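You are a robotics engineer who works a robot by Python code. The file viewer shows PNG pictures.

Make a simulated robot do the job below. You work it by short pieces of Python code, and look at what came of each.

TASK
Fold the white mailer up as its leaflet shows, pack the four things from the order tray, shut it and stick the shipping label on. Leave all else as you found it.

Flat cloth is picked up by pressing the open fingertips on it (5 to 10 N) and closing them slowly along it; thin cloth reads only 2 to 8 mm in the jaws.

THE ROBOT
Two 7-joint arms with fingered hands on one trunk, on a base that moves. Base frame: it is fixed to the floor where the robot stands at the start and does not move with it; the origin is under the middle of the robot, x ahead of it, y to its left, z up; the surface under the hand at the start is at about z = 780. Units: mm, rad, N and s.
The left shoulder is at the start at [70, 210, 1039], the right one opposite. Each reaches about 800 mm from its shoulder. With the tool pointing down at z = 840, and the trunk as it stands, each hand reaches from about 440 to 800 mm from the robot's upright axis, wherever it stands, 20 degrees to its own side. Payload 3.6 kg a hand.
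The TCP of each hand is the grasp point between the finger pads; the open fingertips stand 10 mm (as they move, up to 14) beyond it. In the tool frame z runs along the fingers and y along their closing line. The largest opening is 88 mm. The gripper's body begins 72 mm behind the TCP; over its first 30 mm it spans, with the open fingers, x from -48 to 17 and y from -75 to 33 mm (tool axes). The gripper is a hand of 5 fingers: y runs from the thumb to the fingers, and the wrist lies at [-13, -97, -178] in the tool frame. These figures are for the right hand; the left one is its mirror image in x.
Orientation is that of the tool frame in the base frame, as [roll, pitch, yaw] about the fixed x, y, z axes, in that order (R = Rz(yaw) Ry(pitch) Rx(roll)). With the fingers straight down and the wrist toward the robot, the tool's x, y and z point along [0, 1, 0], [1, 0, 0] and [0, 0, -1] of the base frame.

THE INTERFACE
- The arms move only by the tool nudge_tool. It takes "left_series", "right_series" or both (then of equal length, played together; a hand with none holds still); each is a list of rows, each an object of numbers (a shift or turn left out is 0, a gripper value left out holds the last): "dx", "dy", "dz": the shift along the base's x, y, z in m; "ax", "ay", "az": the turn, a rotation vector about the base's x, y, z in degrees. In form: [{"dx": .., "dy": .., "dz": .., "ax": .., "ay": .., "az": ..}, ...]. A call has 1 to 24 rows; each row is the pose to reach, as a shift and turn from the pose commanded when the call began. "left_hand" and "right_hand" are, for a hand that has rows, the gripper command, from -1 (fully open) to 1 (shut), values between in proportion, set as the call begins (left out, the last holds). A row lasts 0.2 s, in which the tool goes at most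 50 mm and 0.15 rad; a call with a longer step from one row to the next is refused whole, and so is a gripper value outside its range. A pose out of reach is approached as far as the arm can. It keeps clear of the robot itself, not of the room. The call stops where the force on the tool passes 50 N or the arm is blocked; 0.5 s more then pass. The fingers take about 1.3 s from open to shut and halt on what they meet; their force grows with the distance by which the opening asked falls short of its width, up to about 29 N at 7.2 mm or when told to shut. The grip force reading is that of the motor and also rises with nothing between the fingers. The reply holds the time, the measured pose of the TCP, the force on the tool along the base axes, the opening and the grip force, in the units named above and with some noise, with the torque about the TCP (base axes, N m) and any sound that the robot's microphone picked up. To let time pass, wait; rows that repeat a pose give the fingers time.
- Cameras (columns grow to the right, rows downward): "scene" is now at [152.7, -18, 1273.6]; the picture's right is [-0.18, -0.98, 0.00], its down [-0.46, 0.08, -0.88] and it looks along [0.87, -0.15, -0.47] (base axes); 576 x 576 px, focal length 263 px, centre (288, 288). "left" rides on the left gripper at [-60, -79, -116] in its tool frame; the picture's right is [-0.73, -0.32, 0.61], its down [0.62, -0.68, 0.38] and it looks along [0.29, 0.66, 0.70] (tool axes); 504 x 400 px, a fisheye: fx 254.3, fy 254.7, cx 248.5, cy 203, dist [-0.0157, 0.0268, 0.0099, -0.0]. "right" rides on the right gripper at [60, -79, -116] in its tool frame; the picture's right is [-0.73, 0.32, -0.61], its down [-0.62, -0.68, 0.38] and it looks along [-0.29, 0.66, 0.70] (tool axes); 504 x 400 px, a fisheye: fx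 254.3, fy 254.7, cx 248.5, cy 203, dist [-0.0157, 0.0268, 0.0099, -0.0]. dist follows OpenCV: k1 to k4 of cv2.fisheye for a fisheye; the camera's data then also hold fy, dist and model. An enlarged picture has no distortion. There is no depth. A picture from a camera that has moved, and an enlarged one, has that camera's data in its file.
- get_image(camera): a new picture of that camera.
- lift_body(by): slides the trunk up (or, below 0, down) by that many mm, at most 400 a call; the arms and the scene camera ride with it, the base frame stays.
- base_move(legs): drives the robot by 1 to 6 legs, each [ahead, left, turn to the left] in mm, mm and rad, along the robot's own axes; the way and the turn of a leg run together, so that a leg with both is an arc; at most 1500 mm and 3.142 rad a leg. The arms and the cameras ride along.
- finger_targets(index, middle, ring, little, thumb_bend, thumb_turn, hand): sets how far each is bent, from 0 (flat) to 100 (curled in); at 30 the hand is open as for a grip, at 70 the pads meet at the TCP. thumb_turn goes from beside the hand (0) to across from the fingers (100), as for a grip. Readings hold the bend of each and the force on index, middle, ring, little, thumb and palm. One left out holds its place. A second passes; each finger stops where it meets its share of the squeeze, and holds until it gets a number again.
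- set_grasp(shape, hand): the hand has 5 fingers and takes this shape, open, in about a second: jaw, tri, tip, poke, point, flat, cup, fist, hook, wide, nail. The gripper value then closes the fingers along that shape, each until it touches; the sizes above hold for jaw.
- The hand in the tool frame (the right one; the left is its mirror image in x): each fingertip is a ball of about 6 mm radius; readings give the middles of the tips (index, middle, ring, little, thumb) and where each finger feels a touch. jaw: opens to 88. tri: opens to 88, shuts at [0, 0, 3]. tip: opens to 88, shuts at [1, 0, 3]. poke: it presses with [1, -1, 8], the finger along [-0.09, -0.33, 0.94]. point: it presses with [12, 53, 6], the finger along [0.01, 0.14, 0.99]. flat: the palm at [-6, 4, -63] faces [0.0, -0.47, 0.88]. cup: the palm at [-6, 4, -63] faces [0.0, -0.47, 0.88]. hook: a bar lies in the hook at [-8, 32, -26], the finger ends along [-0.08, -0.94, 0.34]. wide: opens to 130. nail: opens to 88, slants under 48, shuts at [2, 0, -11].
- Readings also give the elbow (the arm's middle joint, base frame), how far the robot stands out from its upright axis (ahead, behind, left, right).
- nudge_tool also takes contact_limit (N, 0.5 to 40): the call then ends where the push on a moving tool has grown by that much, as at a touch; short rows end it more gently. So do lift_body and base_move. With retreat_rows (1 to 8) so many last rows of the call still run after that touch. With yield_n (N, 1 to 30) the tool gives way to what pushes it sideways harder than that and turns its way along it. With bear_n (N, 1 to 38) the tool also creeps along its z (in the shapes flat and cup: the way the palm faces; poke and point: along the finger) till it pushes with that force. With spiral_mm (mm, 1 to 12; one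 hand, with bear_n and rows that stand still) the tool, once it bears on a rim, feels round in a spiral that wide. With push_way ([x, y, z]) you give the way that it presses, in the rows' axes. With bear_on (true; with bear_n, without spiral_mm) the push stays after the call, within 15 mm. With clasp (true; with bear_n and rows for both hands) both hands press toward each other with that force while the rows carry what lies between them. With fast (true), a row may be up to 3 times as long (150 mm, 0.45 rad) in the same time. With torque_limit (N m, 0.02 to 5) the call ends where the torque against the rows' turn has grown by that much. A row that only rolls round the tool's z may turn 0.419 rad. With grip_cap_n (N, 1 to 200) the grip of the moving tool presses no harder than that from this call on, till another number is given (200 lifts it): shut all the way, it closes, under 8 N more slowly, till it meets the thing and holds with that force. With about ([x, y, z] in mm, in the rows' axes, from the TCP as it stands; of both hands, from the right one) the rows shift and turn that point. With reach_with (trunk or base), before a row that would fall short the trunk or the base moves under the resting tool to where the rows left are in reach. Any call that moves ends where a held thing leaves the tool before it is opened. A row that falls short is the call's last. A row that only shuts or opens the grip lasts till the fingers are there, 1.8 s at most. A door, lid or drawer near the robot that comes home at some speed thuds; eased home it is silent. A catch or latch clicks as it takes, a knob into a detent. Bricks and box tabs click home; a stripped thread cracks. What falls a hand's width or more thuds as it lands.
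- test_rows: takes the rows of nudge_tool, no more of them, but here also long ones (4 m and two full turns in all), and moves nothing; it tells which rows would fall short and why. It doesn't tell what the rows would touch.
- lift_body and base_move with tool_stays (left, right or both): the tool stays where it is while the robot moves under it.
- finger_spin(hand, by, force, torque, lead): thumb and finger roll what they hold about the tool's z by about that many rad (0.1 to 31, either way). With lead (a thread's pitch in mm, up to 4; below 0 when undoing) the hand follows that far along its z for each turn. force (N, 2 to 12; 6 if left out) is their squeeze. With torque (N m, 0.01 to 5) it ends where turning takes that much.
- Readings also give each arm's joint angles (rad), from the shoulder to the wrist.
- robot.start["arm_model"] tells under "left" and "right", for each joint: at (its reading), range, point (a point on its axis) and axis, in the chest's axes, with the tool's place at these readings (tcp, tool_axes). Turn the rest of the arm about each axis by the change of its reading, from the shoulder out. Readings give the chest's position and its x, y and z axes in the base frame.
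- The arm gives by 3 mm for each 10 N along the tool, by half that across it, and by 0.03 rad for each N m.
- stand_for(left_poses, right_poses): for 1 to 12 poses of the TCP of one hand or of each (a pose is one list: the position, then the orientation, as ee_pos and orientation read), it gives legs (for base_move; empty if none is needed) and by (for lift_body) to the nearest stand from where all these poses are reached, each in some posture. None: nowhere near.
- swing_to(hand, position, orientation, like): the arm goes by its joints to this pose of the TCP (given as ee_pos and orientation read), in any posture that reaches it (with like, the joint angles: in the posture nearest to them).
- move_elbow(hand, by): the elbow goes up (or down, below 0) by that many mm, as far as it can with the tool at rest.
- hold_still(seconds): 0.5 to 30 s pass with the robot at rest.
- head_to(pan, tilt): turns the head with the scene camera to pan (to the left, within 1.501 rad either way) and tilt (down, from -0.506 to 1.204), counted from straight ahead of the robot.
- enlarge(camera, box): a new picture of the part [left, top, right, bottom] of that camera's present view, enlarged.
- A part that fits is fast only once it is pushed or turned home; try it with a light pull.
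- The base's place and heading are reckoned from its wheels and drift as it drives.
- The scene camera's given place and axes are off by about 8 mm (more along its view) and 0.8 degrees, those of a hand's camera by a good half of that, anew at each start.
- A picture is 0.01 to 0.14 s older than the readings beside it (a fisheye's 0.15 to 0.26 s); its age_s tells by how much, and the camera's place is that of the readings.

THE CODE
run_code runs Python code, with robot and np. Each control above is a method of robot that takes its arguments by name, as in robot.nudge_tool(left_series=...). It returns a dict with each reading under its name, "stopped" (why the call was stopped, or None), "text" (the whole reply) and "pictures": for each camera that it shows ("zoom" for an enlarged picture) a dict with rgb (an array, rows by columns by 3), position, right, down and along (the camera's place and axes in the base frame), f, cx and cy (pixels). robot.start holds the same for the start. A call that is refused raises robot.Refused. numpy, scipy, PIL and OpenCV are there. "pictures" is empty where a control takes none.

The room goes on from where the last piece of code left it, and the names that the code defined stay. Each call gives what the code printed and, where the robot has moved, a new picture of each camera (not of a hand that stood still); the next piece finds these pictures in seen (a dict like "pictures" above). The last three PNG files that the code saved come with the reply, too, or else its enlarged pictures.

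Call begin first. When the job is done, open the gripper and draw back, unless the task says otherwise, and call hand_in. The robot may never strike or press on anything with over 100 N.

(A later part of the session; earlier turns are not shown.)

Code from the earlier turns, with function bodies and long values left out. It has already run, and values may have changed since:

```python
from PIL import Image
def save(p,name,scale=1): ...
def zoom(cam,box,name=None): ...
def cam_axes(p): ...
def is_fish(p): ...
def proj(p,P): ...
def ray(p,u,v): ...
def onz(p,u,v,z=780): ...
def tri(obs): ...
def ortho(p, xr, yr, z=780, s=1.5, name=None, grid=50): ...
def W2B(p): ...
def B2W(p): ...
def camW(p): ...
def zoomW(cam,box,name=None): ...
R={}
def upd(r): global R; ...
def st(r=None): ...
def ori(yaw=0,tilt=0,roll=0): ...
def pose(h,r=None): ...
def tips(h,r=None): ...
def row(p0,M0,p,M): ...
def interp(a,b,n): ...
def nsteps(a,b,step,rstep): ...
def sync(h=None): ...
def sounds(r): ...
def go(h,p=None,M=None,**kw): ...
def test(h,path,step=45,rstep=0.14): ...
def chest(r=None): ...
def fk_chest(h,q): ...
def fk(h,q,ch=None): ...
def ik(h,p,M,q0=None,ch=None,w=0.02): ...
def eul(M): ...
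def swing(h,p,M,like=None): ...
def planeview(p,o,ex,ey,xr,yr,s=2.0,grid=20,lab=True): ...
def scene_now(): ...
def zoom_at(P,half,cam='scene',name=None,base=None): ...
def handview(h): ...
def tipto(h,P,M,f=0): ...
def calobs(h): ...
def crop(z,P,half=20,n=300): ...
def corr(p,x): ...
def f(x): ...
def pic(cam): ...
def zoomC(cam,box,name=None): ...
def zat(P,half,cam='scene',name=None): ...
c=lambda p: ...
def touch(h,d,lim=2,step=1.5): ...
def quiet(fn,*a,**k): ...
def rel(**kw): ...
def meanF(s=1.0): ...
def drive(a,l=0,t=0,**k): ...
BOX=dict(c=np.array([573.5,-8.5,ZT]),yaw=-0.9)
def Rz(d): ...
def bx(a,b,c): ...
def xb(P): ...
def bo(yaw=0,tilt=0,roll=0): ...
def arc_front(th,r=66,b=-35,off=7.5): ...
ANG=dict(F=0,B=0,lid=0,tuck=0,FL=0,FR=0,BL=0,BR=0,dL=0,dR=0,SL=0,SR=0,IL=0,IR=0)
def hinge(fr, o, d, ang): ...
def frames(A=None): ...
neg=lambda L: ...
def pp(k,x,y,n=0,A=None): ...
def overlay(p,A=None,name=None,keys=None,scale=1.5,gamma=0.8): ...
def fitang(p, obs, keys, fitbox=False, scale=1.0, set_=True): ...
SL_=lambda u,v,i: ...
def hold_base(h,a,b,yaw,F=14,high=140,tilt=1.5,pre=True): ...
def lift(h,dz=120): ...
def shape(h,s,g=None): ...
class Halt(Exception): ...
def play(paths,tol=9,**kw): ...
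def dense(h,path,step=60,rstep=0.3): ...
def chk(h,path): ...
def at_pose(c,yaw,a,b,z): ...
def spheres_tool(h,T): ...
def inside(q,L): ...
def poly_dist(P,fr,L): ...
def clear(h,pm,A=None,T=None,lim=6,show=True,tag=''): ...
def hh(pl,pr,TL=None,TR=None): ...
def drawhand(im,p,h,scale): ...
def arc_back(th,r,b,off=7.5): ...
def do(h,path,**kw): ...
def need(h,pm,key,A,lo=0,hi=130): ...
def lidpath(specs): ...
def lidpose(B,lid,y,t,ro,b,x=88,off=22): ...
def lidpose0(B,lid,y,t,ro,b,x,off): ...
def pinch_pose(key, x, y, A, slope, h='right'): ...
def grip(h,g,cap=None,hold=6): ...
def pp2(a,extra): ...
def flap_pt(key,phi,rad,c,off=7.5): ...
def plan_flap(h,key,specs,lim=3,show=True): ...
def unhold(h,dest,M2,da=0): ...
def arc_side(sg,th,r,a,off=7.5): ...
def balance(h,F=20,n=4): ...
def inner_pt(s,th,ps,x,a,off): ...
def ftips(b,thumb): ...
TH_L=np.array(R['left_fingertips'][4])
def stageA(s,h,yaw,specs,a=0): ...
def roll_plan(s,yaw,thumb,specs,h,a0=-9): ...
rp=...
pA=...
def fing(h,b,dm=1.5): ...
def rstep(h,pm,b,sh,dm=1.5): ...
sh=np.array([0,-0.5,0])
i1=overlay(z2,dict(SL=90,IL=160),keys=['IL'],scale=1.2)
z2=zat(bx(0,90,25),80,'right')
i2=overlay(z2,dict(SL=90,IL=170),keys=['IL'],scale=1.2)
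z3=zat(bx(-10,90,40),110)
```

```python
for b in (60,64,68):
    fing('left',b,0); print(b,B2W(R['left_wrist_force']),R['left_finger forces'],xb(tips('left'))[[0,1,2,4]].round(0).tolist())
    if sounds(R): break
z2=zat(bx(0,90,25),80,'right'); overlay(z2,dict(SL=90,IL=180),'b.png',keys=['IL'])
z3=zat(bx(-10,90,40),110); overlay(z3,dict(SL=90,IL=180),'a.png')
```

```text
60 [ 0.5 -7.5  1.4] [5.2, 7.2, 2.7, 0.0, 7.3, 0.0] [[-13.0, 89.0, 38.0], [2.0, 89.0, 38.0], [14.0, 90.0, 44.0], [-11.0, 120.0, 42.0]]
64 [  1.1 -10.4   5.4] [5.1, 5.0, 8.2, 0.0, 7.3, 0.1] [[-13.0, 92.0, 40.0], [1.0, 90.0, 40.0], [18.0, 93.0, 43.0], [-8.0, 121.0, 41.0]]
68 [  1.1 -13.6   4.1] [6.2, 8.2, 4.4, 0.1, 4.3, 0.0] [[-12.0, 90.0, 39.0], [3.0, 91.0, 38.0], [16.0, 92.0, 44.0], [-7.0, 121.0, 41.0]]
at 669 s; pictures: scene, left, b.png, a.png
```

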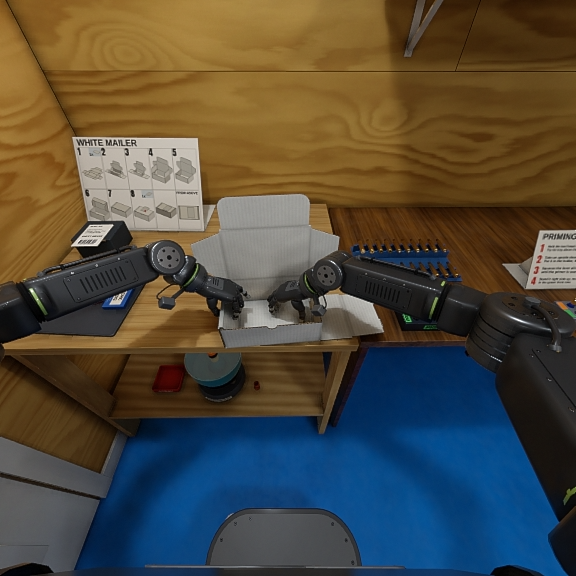

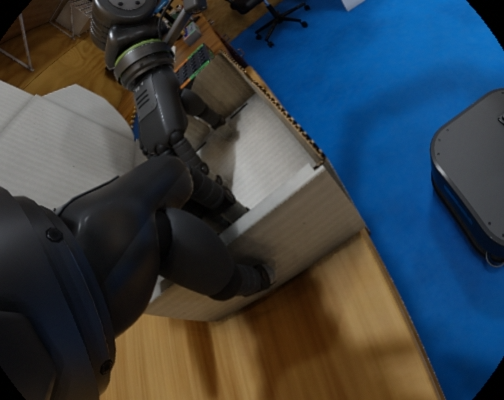

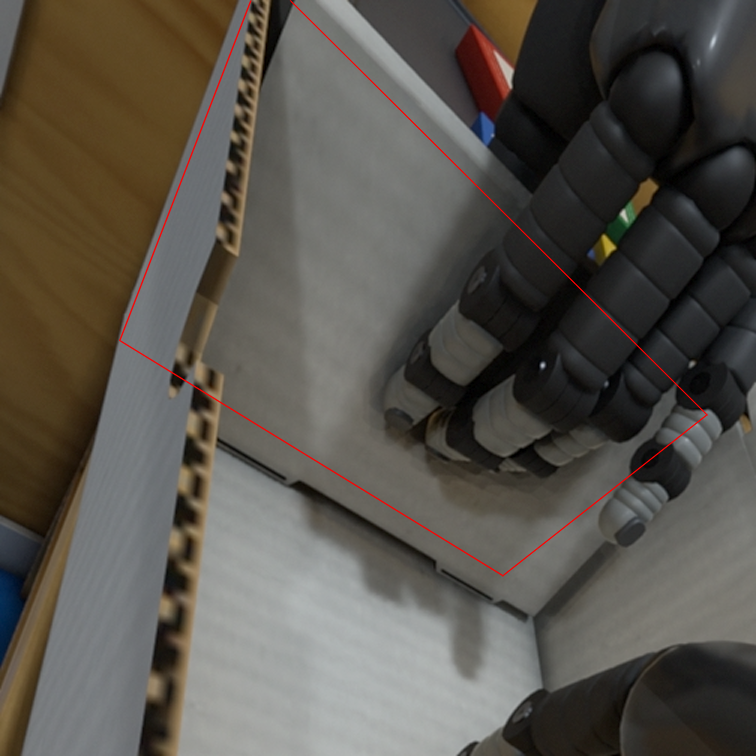

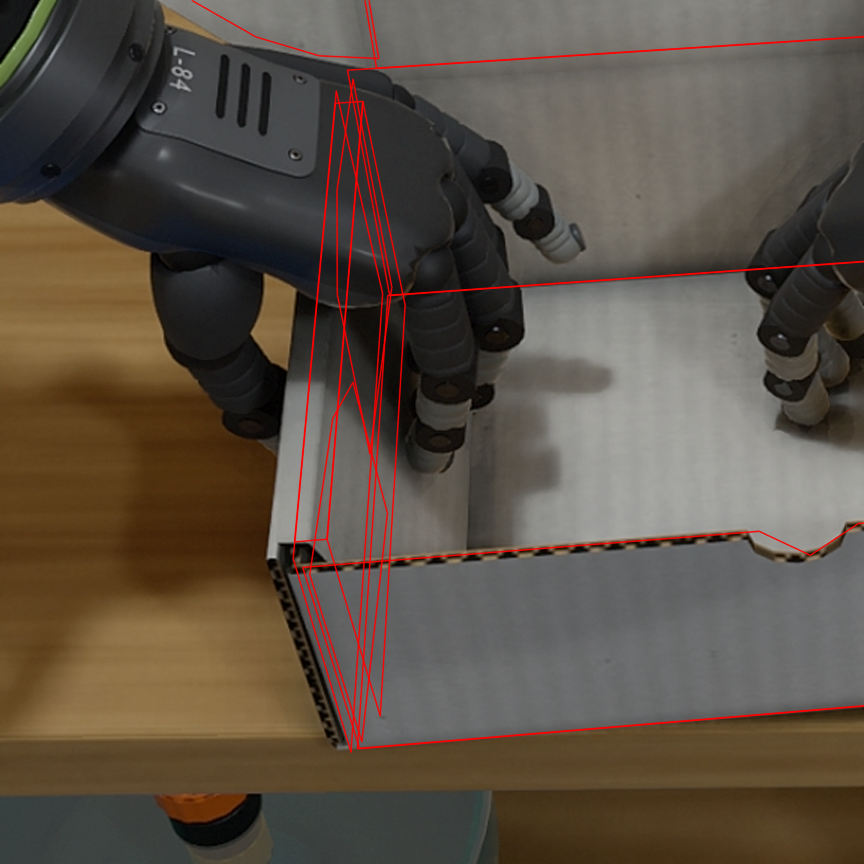

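```python
fing('left',55,0); print(B2W(R['left_wrist_force']),R['left_finger forces'],xb(tips('left'))[[0,1,2,4]].round(0).tolist())
z3=zat(bx(0,40,40),190); overlay(z3,dict(SL=90,IL=165),'a.png')
for t in (0,-10,-20):
    for c in (36,30,24):
        M=bo(-88,t); pm=(bx(-9,122,c)-M@TH_L,M); clear('left',pm,dict(SL=90,IL=165),T=ftips(56,TH_L),lim=6,tag=(t,c,xb(pm[0]+M@ftips(56,TH_L)[1]).round(0).tolist(),hh(pm,pose('right'))[0]))
```

```text
[ 1.9 -9.4  0.3] [4.6, 4.9, 0.1, 0.0, 0.9, 0.1] [[-12.0, 90.0, 36.0], [4.0, 90.0, 36.0], [16.0, 91.0, 41.0], [-6.0, 123.0, 41.0]]
(0, 36, [2.0, 90.0, 37.0], 51) left IL/middle:-4 IL/index:-4 IL/ring:-4 IL/little:0 SL/thumb:1
(0, 30, [2.0, 90.0, 31.0], 50) left IL/middle:-6 IL/index:-5 IL/ring:-5 IL/little:-1 SL/thumb:1 IL/littleP:6
(0, 24, [2.0, 90.0, 25.0], 50) left IL/middle:-7 IL/index:-7 IL/ring:-7 IL/little:-3 SL/thumb:1 IL/littleP:4
(-10, 36, [2.0, 90.0, 31.0], 47) left IL/middle:-6 IL/index:-6 IL/ring:-5 IL/little:0 SL/thumb:1
(-10, 30, [2.0, 90.0, 25.0], 46) left IL/middle:-7 IL/index:-7 IL/ring:-6 IL/little:-1 SL/thumb:1
(-10, 24, [2.0, 90.0, 19.0], 46) left IL/ring:-7 IL/index:-6 IL/middle:-6 IL/little:-3 SL/thumb:1 SL/thumbP:4 PL/thumbP:4
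(-20, 36, [2.0, 92.0, 26.0], 43) left IL/ring:-7 IL/index:-7 IL/middle:-6 IL/little:-1 SL/thumb:1 SL/thumbP:3 PL/thumbP:3 PL/thumb:6
(-20, 30, [2.0, 92.0, 20.0], 41) left IL/ring:-6 IL/index:-5 IL/middle:-5 IL/little:-2 SL/thumbP:-2 PL/thumbP:-2 SL/thumb:1 IL/thumbP:4 PL/thumb:6
(-20, 24, [2.0, 92.0, 14.0], 40) left IL/index:-6 IL/middle:-6 IL/ring:-5 SL/thumbP:-5 PL/thumbP:-5 IL/little:-4 IL/thumbP:-0 SL/thumb:1 base/index:4 base/middle:5
at 671 s; pictures: scene, a.png
```

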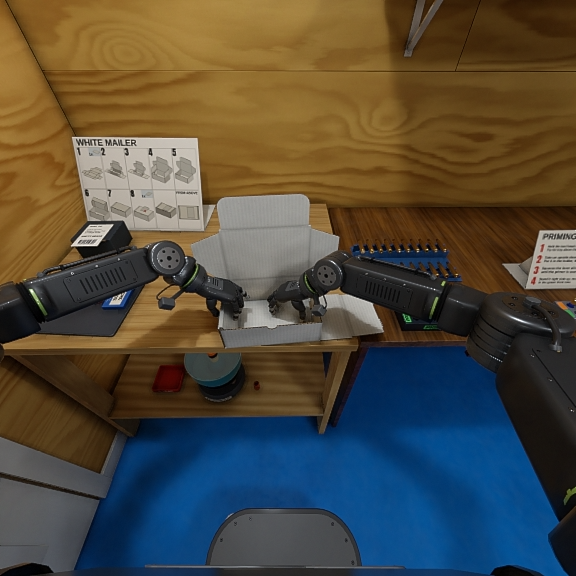

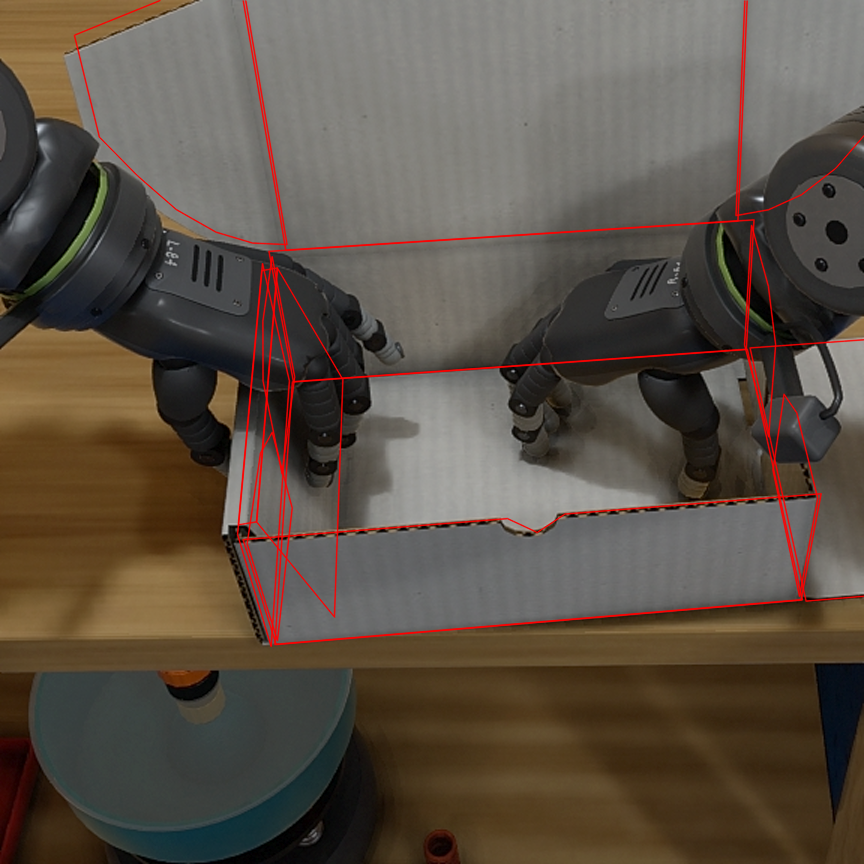

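```python
BOX['c']=bx(0,2.5,0); ANG.update(SL=90,IL=163,BL=90,FL=90,B=86)
fing('left',46,0); print(B2W(R['left_wrist_force']),R['left_finger forces'],xb(tips('left'))[[0,1,2,4]].round(0).tolist())
M=bo(-88,-6); pm=(bx(-9,121,25)-M@TH_L,M)
play({'left':[pm]},step=3,contact_limit=5,quiet=True); print(B2W(R['left_wrist_force']),R['left_finger forces'],xb(tips('left'))[[0,1,2,4]].round(0).tolist())
for b in (54,60,66):
    fing('left',b,0); print(b,B2W(R['left_wrist_force']),R['left_finger forces'],xb(tips('left'))[[0,1,2,4]].round(0).tolist())
    if sounds(R): break
z2=zat(bx(0,90,25),80,'right'); overlay(z2,dict(SL=90,IL=180),'b.png',keys=['IL'])
z3=zat(bx(-10,90,40),110); overlay(z3,dict(SL=90,IL=180),'a.png')
```

```text
[ 0.6 -1.3  1.2] [0.1, 1.2, 0.0, 0.1, 0.1, 0.0] [[-12.0, 79.0, 37.0], [4.0, 80.0, 35.0], [18.0, 77.0, 41.0], [-7.0, 121.0, 39.0]]
[-0.4 -3.3  1.7] [1.2, 2.3, 0.0, 0.0, 0.1, 0.0] [[-14.0, 80.0, 18.0], [4.0, 80.0, 17.0], [16.0, 76.0, 23.0], [-9.0, 120.0, 26.0]]
54 [ 3.2 -6.1  1.5] [6.1, 2.1, 4.3, 0.0, 6.6, 0.0] [[-12.0, 87.0, 21.0], [-1.0, 86.0, 22.0], [14.0, 89.0, 25.0], [-10.0, 118.0, 27.0]]
60 [  1.3 -10.3   0. ] [6.4, 2.8, 5.0, 0.1, 3.5, 0.0] [[-12.0, 91.0, 21.0], [1.0, 91.0, 22.0], [15.0, 92.0, 25.0], [-8.0, 120.0, 26.0]]
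66 [ 1.1 -8.3  0.4] [4.2, 4.0, 3.2, 0.1, 2.2, 0.0] [[-14.0, 95.0, 21.0], [1.0, 95.0, 21.0], [16.0, 94.0, 25.0], [-9.0, 121.0, 25.0]]
at 679 s; pictures: scene, left, b.png, a.png
```

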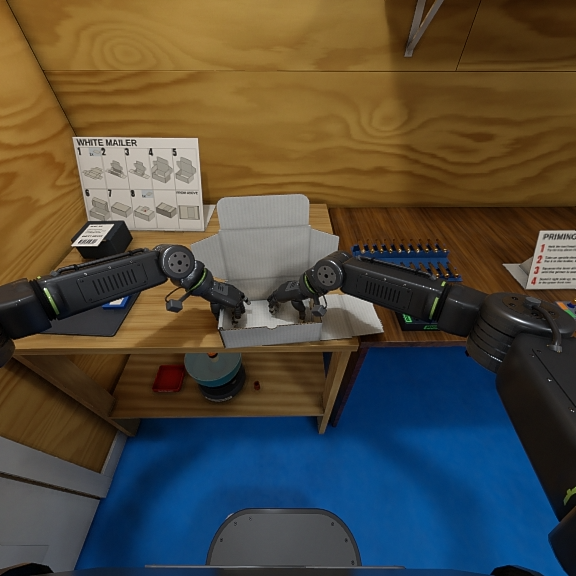

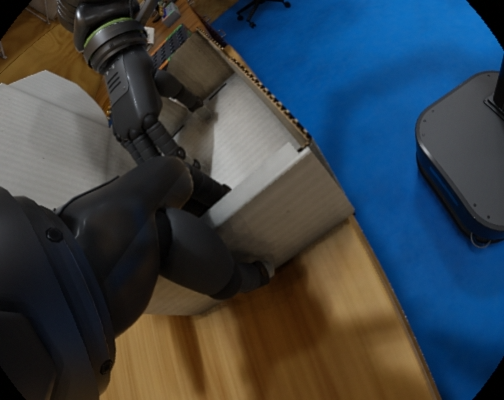

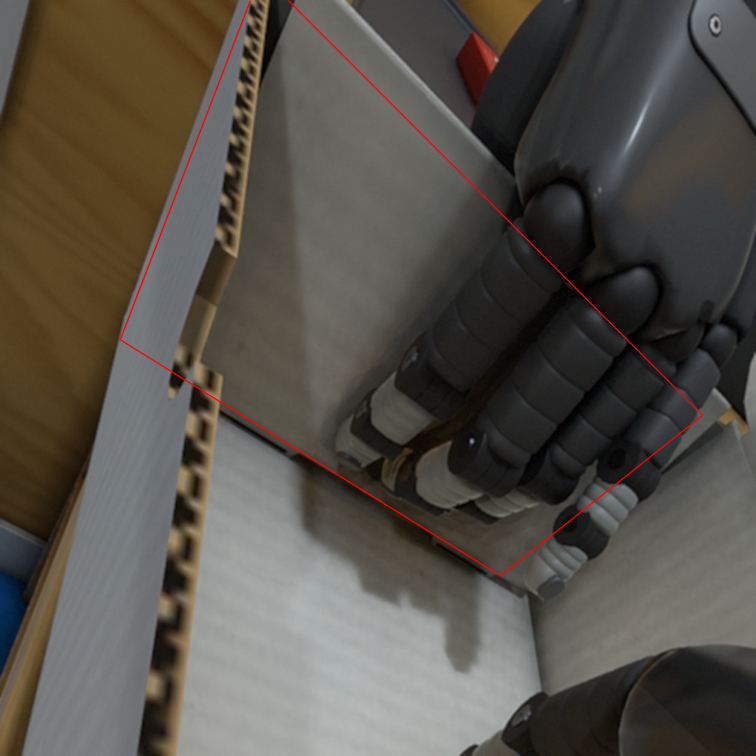

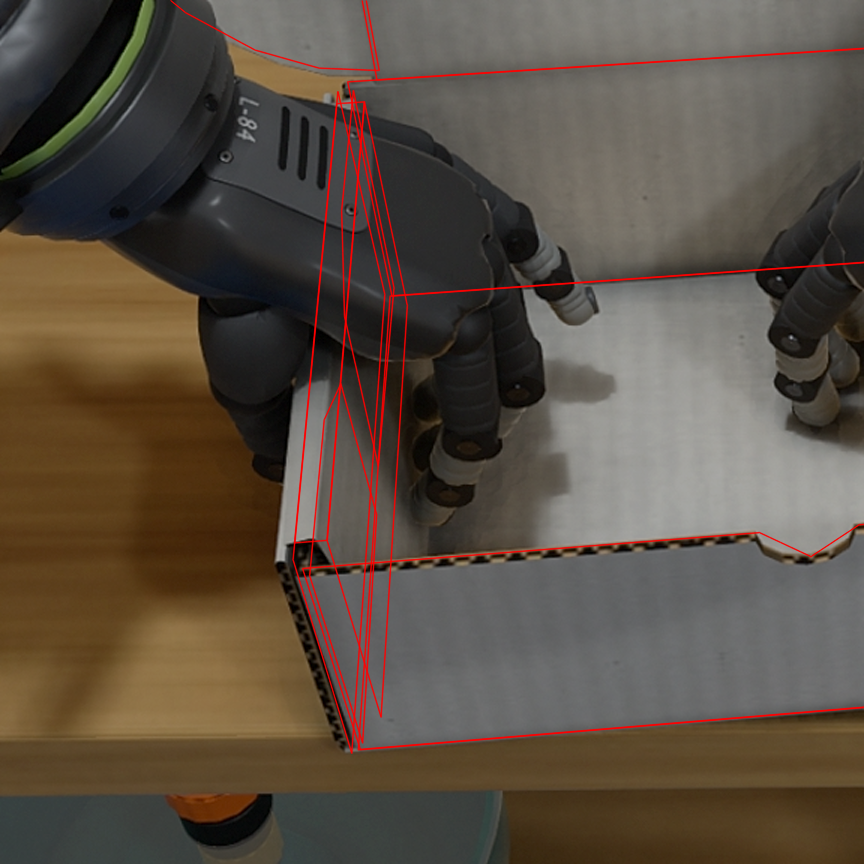

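```python
for b in (70,74):
    fing('left',b,0); print(b,B2W(R['left_wrist_force']),R['left_finger forces'],xb(tips('left'))[[0,1,2,4]].round(0).tolist())
    if sounds(R): break
print(R['text'][-300:])
z2=zat(bx(0,90,25),80,'right'); overlay(z2,dict(SL=90,IL=180),'b.png',keys=['IL'])
z3=zat(bx(-10,90,40),110); overlay(z3,dict(SL=90,IL=180),'a.png')
```

```text
70 [  1.2 -10.5   0. ] [4.7, 6.0, 5.2, 0.0, 5.1, 0.0] [[-14.0, 97.0, 22.0], [1.0, 97.0, 21.0], [15.0, 97.0, 24.0], [-9.0, 122.0, 28.0]]
74 [ 1.3 -6.6  0.9] [3.0, 4.9, 4.2, 0.0, 4.8, 0.1] [[-15.0, 102.0, 21.0], [1.0, 102.0, 21.0], [14.0, 103.0, 24.0], [-10.0, 120.0, 24.0]]
.9, 1028.2]
trunk travel left (down, up): [-656.0, 284.0]
robot x, y, heading: [-24.0, 12.3, -0.375]
stands out: [618.0, 267.0, 461.0, 381.0]
chest position: [-23.5, 10.7, 1119.5]
chest axes: [[0.9308, -0.3655, -0.0017], [0.3655, 0.9308, -0.0004], [0.0017, -0.0002, 1.0]]
head pan, tilt: [0.0, 0.798]
at 681 s; pictures: scene, left, b.png, a.png
```

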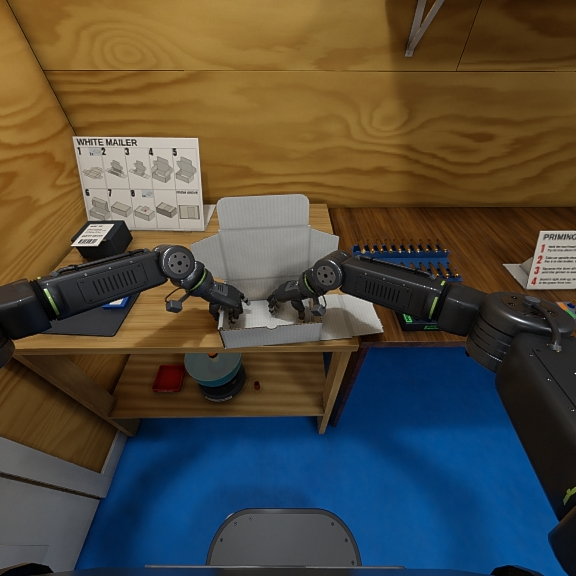

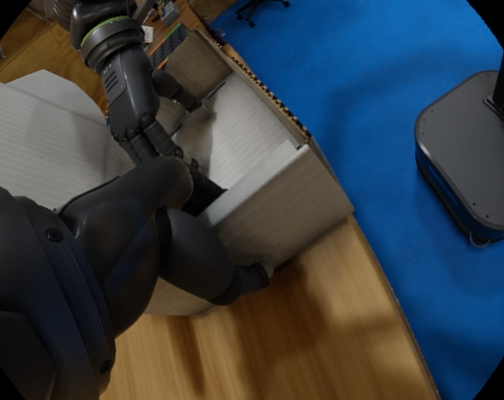

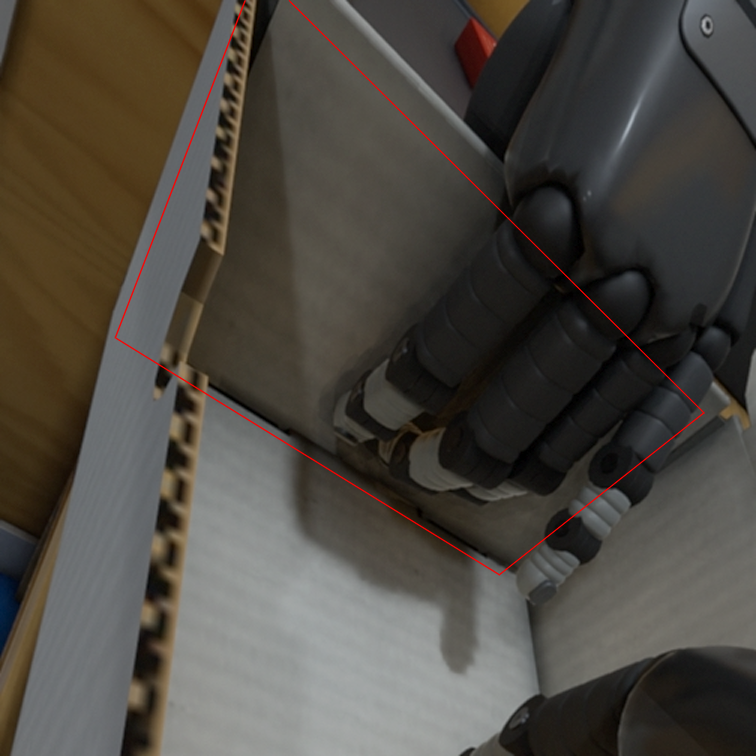

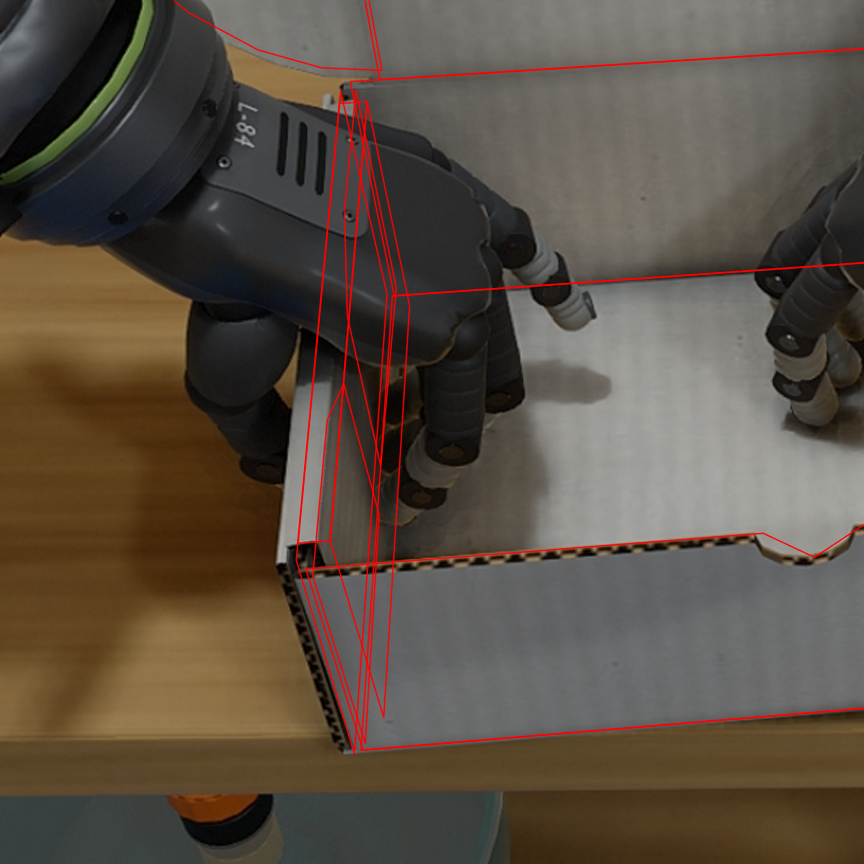

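```python
print([k for k in R if not k.startswith(('left','right'))]); print(R['text'][:200])
for b in (62,50,35):
    fing('left',b,0); print(b,B2W(R['left_wrist_force']),R['left_finger forces'],xb(tips('left'))[[0,1,2,4]].round(0).tolist())
z2=zat(bx(0,90,25),80,'right'); overlay(z2,dict(SL=90,IL=180),'b.png',keys=['IL'])
z3=zat(bx(-10,90,40),110); overlay(z3,dict(SL=90,IL=180),'a.png',keys=['base'])
```

```text
['stopped', 'text', 'clock', 'trunk travel left (down, up)', 'robot x, y, heading', 'stands out', 'chest position', 'chest axes', 'head pan, tilt', 'pictures']
clock: 681.3
left_ee_pos: [522.3, -55.2, 803.1]
left_orientation: [-3.041, 0.001, -0.242]
left_wrist_force: [-1.2, -6.6, 0.9]
left_mean force: [-1.86, -7.92, -0.08]
left_ft_torque: [-0.01, 0.0, -0.13]
SOUND ['heard: click, click']
62 [-0.6  0.1  0.3] [0.0, 0.0, 0.0, 0.0, 0.0, 0.0] [[-12.0, 95.0, 21.0], [4.0, 95.0, 22.0], [16.0, 96.0, 25.0], [-8.0, 122.0, 26.0]]
50 [0.5 0.4 0.5] [0.1, 0.0, 0.0, 0.0, 0.0, 0.0] [[-11.0, 82.0, 20.0], [4.0, 84.0, 20.0], [16.0, 83.0, 23.0], [-8.0, 122.0, 26.0]]
35 [ 0.3 -0.1 -0.4] [0.0, 0.1, 0.0, 0.0, 0.1, 0.0] [[-11.0, 66.0, 17.0], [4.0, 66.0, 17.0], [17.0, 66.0, 21.0], [-8.0, 122.0, 26.0]]
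at 685 s; pictures: scene, right, left, b.png, a.png
```

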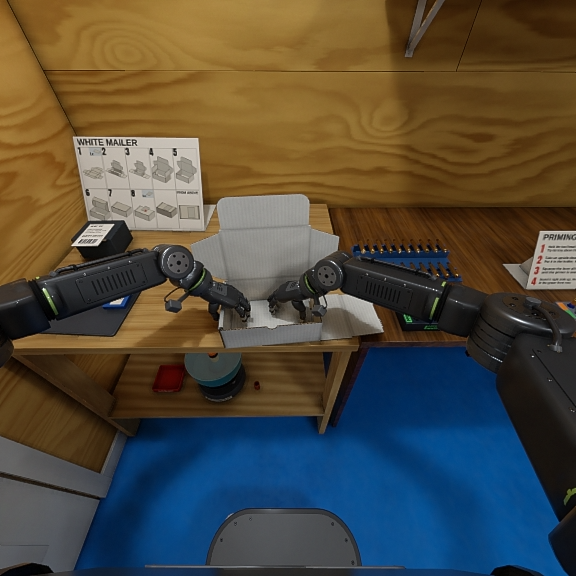

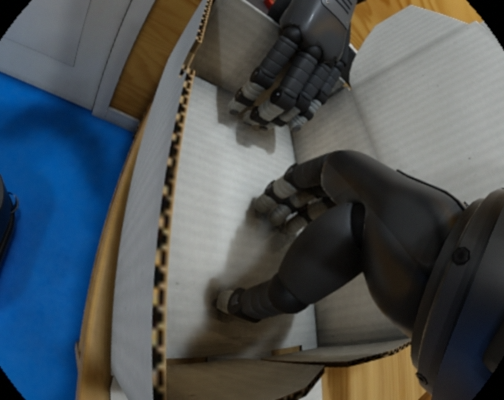

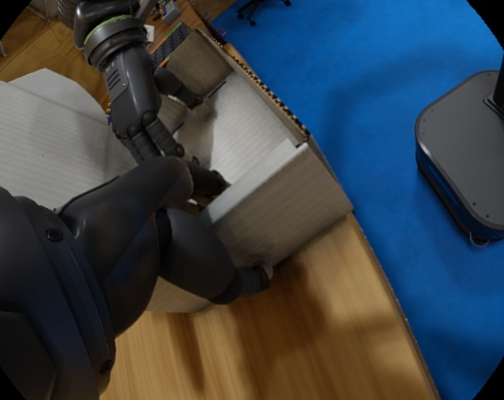

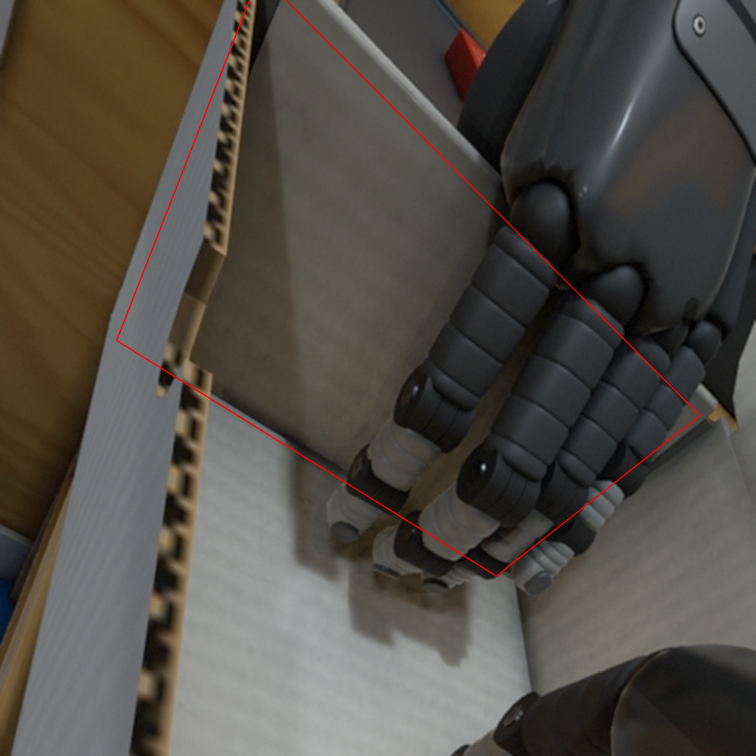

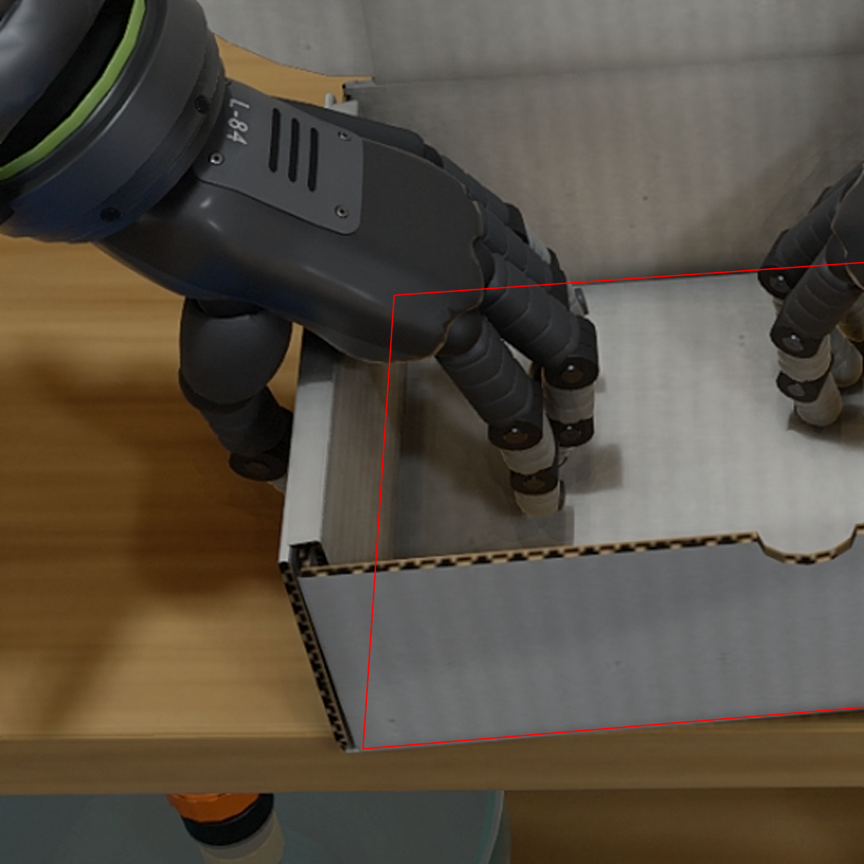

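```python
ANG.update(SL=90,IL=180,B=86,F=87)
p,M=pose('left')
do('left',[(p+Rz(BOX['yaw'])@[0,5,0],M),(p+Rz(BOX['yaw'])@[0,6,100],M),(bx(-10,240,170),bo(-70,0))],step=20)
sync('right'); p,M=pose('right')
play({'right':[(p+[0,0,10],M),(p+[0,0,135],M)]},step=25,quiet=True); sync()
do('right',[(bx(-10,-250,170),bo(70,0))])
upd(robot.set_grasp(shape='jaw',hand='left')); grip('left',-0.4,hold=8)
upd(robot.set_grasp(shape='flat',hand='right')); meanF(1)
z1=zat(bx(0,-40,50),260); overlay(z1,None,'a.png')
z2=zat(bx(0,60,20),100,'right'); save(z2,'b.png',1.5)
```

```text
grip left 60.5 0.0 [0.2, 0.0, 0.1, 0.0, 0.0, 0.1]
at 698 s; pictures: scene, right, left, a.png, b.png
```

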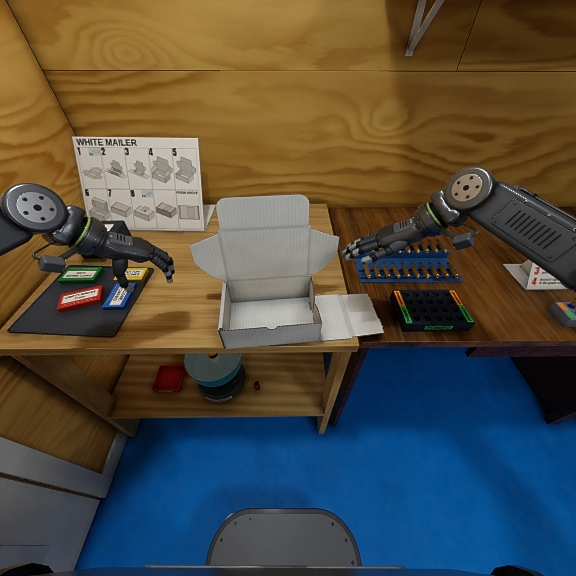

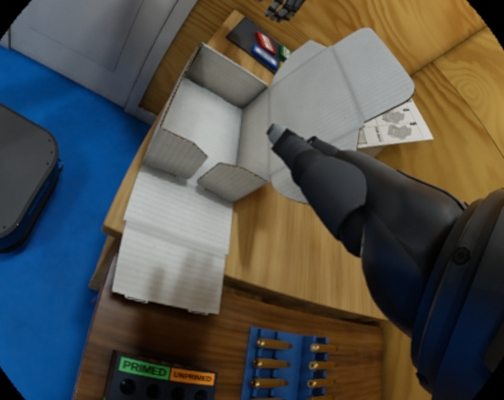

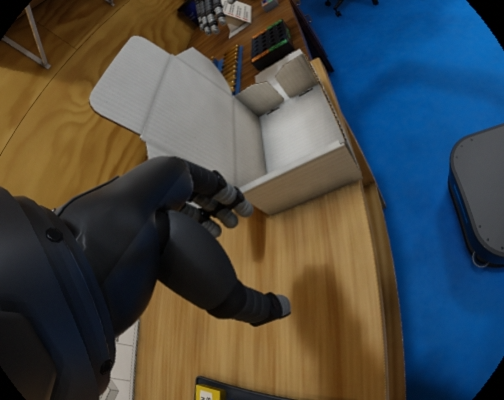

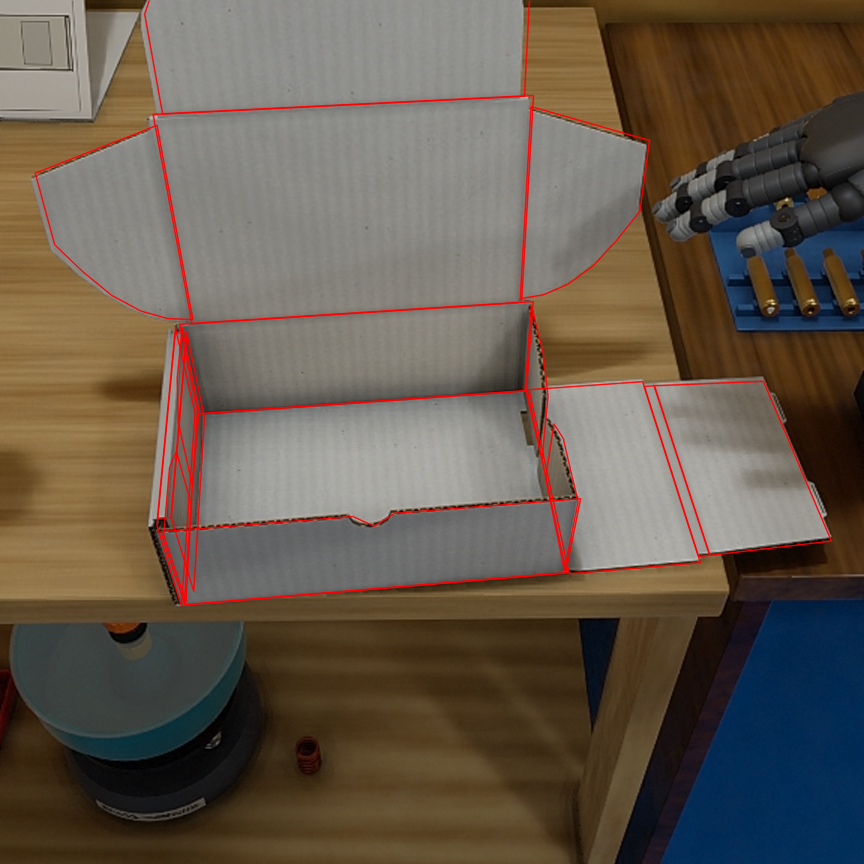

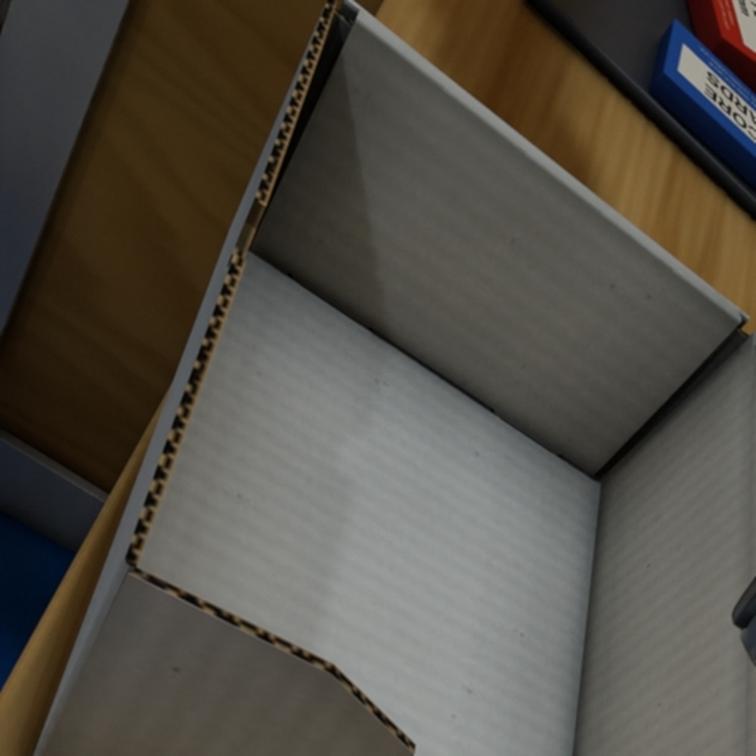

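```python
BOX['c']=bx(0,1,0); ANG.update(FR=92)
clear('left',(bx(0,38,13),bo(-65,0)),lim=15)
do('left',[(bx(-5,120,150),bo(-65,0)),(bx(0,38,125),bo(-65,0))])
hold_base('left',0,38,-65,F=22,tilt=0.3,pre=False); balance('left',22)
MR=bo(80,-3)
p1=[tipto('right',bx(-5,-292,60),MR,1),tipto('right',bx(-5,-288,2),MR,1),tipto('right',bx(-5,-281,-6),MR,1),tipto('right',bx(-5,-268,-8),MR,1)]
S=[(3,4,67,-5,16,80),(10,10,63,-5,18,80),(22,15,58,-5,15,80),(36,17,52,-5,11,80),(52,17,46,-5,9,80),(70,18,42,-5,8,80),(88,18,40,-5,8,80)]
p2=[tipto('right',inner_pt('R',th,ps,x,a,o),bo(y,0),1) for th,ps,x,a,o,y in S]
for q in p1[1:]:
    N,C,Rr=spheres_tool('right',R['right_fingertips']); P=q[0]+C@q[1].T; m=(P[:,1]<-295+Rr)&(P[:,0]>515-Rr); print('over block',(P[m,2]-Rr[m]).min()-786)
for q,s in zip(p2,S): clear('right',q,dict(SR=s[0],IR=s[1]),lim=4,tag=(s[0],xb(q[0]+q[1]@R['right_fingertips'][1]).round(0).tolist()))
print(chk('right',p1+p2))
```

```text
left base/index:-0 base/middle:1 base/thumb:1 table/index:3 table/middle:4 base/ring:4 table/thumb:4 table/ring:7
hold left [-1.   1.5 20.5] [6.5, 4.1, 0.1, 0.0, 9.7, 0.1] [[9.0, 4.0, 11.0], [21.0, 8.0, 10.0], [-17.0, 70.0, 11.0]]
hold left [-0.7  1.2 20.6] [5.0, 5.2, 0.0, 0.0, 10.2, 0.0]
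over block 15.493480712975838
over block 7.493480712975838
over block 11.483089603072699
(3, [-5.0, -267.0, -1.0]) right IR/index:-2 IR/middle:1
(10, [-5.0, -262.0, 22.0]) right IR/index:2
(22, [-5.0, -247.0, 57.0]) right IR/index:3
(36, [-5.0, -221.0, 88.0]) right IR/middle:3 IR/index:4
(52, [-5.0, -189.0, 110.0]) right IR/middle:2
(70, [-5.0, -150.0, 124.0]) right IR/middle:0
(88, [-5.0, -111.0, 128.0]) right IR/middle:1
True
at 708 s; pictures: scene, left
```

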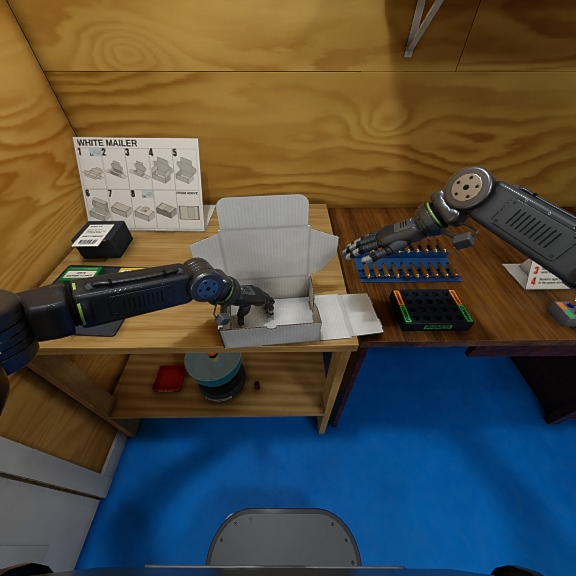

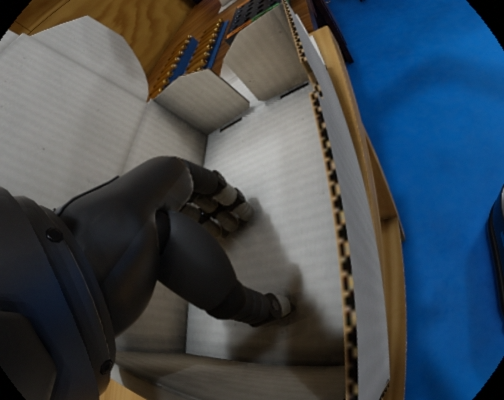

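```python
MR=bo(80,-9)
p1=[tipto('right',bx(-5,-292,60),MR,1),tipto('right',bx(-5,-287,3),MR,1),tipto('right',bx(-5,-280,-5),MR,1),tipto('right',bx(-5,-269,-8),MR,1)]
p2[0]=tipto('right',bx(-5,-267,-1),bo(80,-5),1)
do('right',p1[:2],step=20,hold=1); print(xb(tips('right'))[1])
do('right',p1[2:],step=4,contact_limit=3.5,keep=True); print(xb(tips('right'))[1],R['right_finger forces'])
z3=zat(bx(0,-230,10),130); overlay(z3,None,'b.png')
do('right',p2[:4],step=6,contact_limit=4,keep=True); print(xb(tips('right'))[1],R['right_finger forces'])
z3=zat(bx(0,-150,60),170); overlay(z3,dict(SR=36,IR=17),'a.png')
```

```text
right off by 4.1 mm 0.3 deg
[  -1.6 -284.8    1.8]
STOPPED: stopped in row 6 (right hand): the force on the tool changed by as much as was asked; the commanded pose now lies on the row's line, as far along as the tool got
[  -1.2 -274.4   -6.9] [0.1, 0.0, 0.1, 0.1, 0.0, 0.0]
[  -5.7 -222.2   87.9] [0.1, 0.9, 0.0, 0.0, 0.1, 0.1]
at 719 s; pictures: scene, right, b.png, a.png
```

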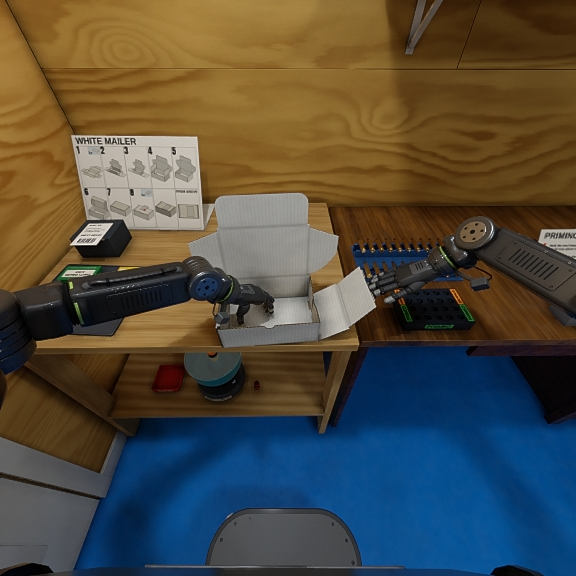

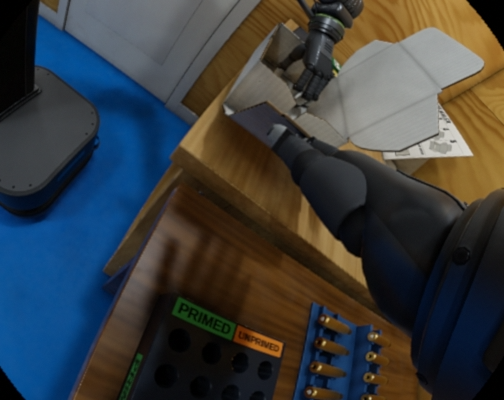

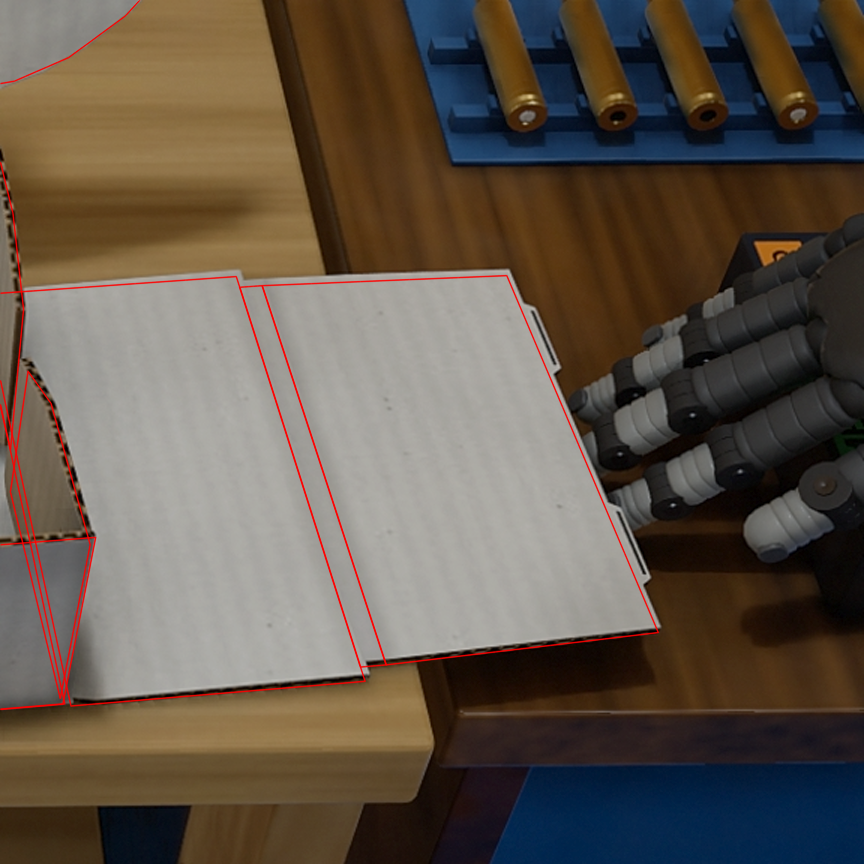

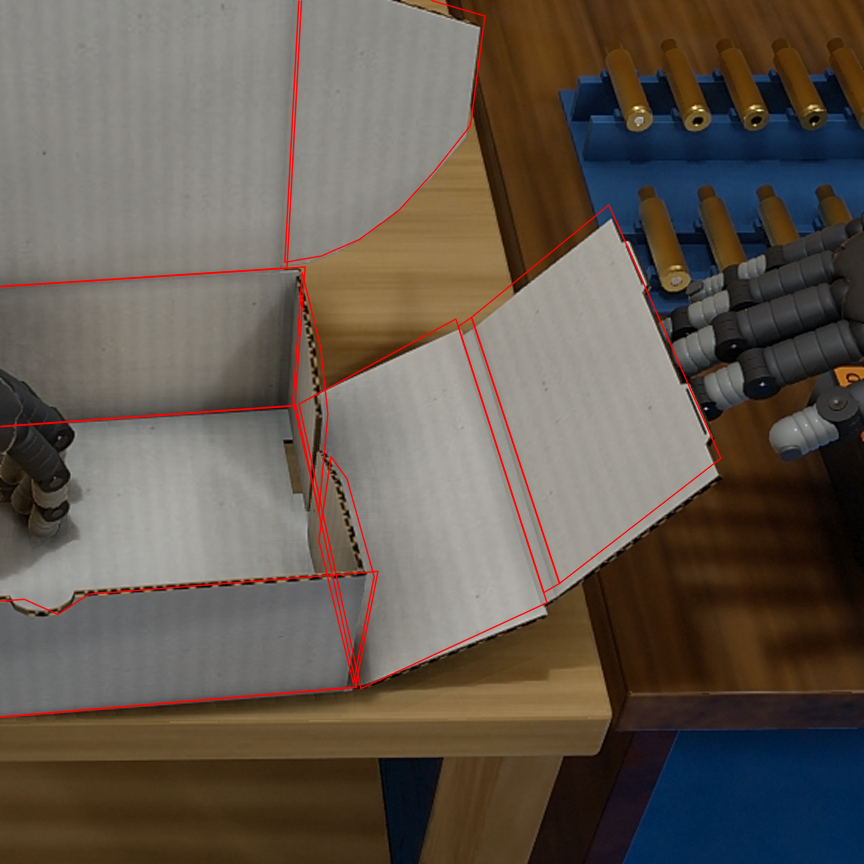

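```python
S=[(90,35,42,-5,8,80),(90,50,48,-5,8,80)]
p3=[tipto('right',inner_pt('R',th,ps,x,a,o),bo(y,0),1) for th,ps,x,a,o,y in S]
do('right',p2[4:]+p3,step=6,contact_limit=5,keep=True); print(xb(tips('right'))[1],R['right_finger forces'])
z3=zat(bx(0,-70,60),160); overlay(z3,dict(SR=90,IR=50),'a.png')
do('right',[p3[0],p2[5],tipto('right',bx(-10,-200,125),bo(78,0),1),tipto('right',bx(-14,-280,150),bo(78,5),1)],step=14)
upd(robot.set_grasp(shape='jaw',hand='right')); grip('right',-1,cap=200,hold=8)
upd(robot.finger_targets(hand='right',index=21,middle=24,ring=21,little=15,thumb_bend=66,thumb_turn=100)); meanF(1.5); print(R['right_bend'],R['right_fingertips'])
TH_R=np.array(R['right_fingertips'][4])
z1=zat(bx(0,-40,50),220); overlay(z1,dict(SR=61,IR=17),'b.png')
```

```text
[ -7.  -79.4 126.4] [0.0, 2.3, 0.0, 0.0, 0.1, 0.0]
grip right 82.0 0.0 [0.0, 0.0, 0.0, 0.0, 0.0, 0.0]
[23.0, 24.0, 21.0, 16.0, 66.0, 100.0] [[6.6, 57.1, -1.0], [-9.1, 58.8, 1.7], [-24.2, 60.5, -3.6], [-39.6, 55.2, -21.4], [0.8, -11.0, 2.0]]
at 736 s; pictures: scene, right, a.png, b.png
```

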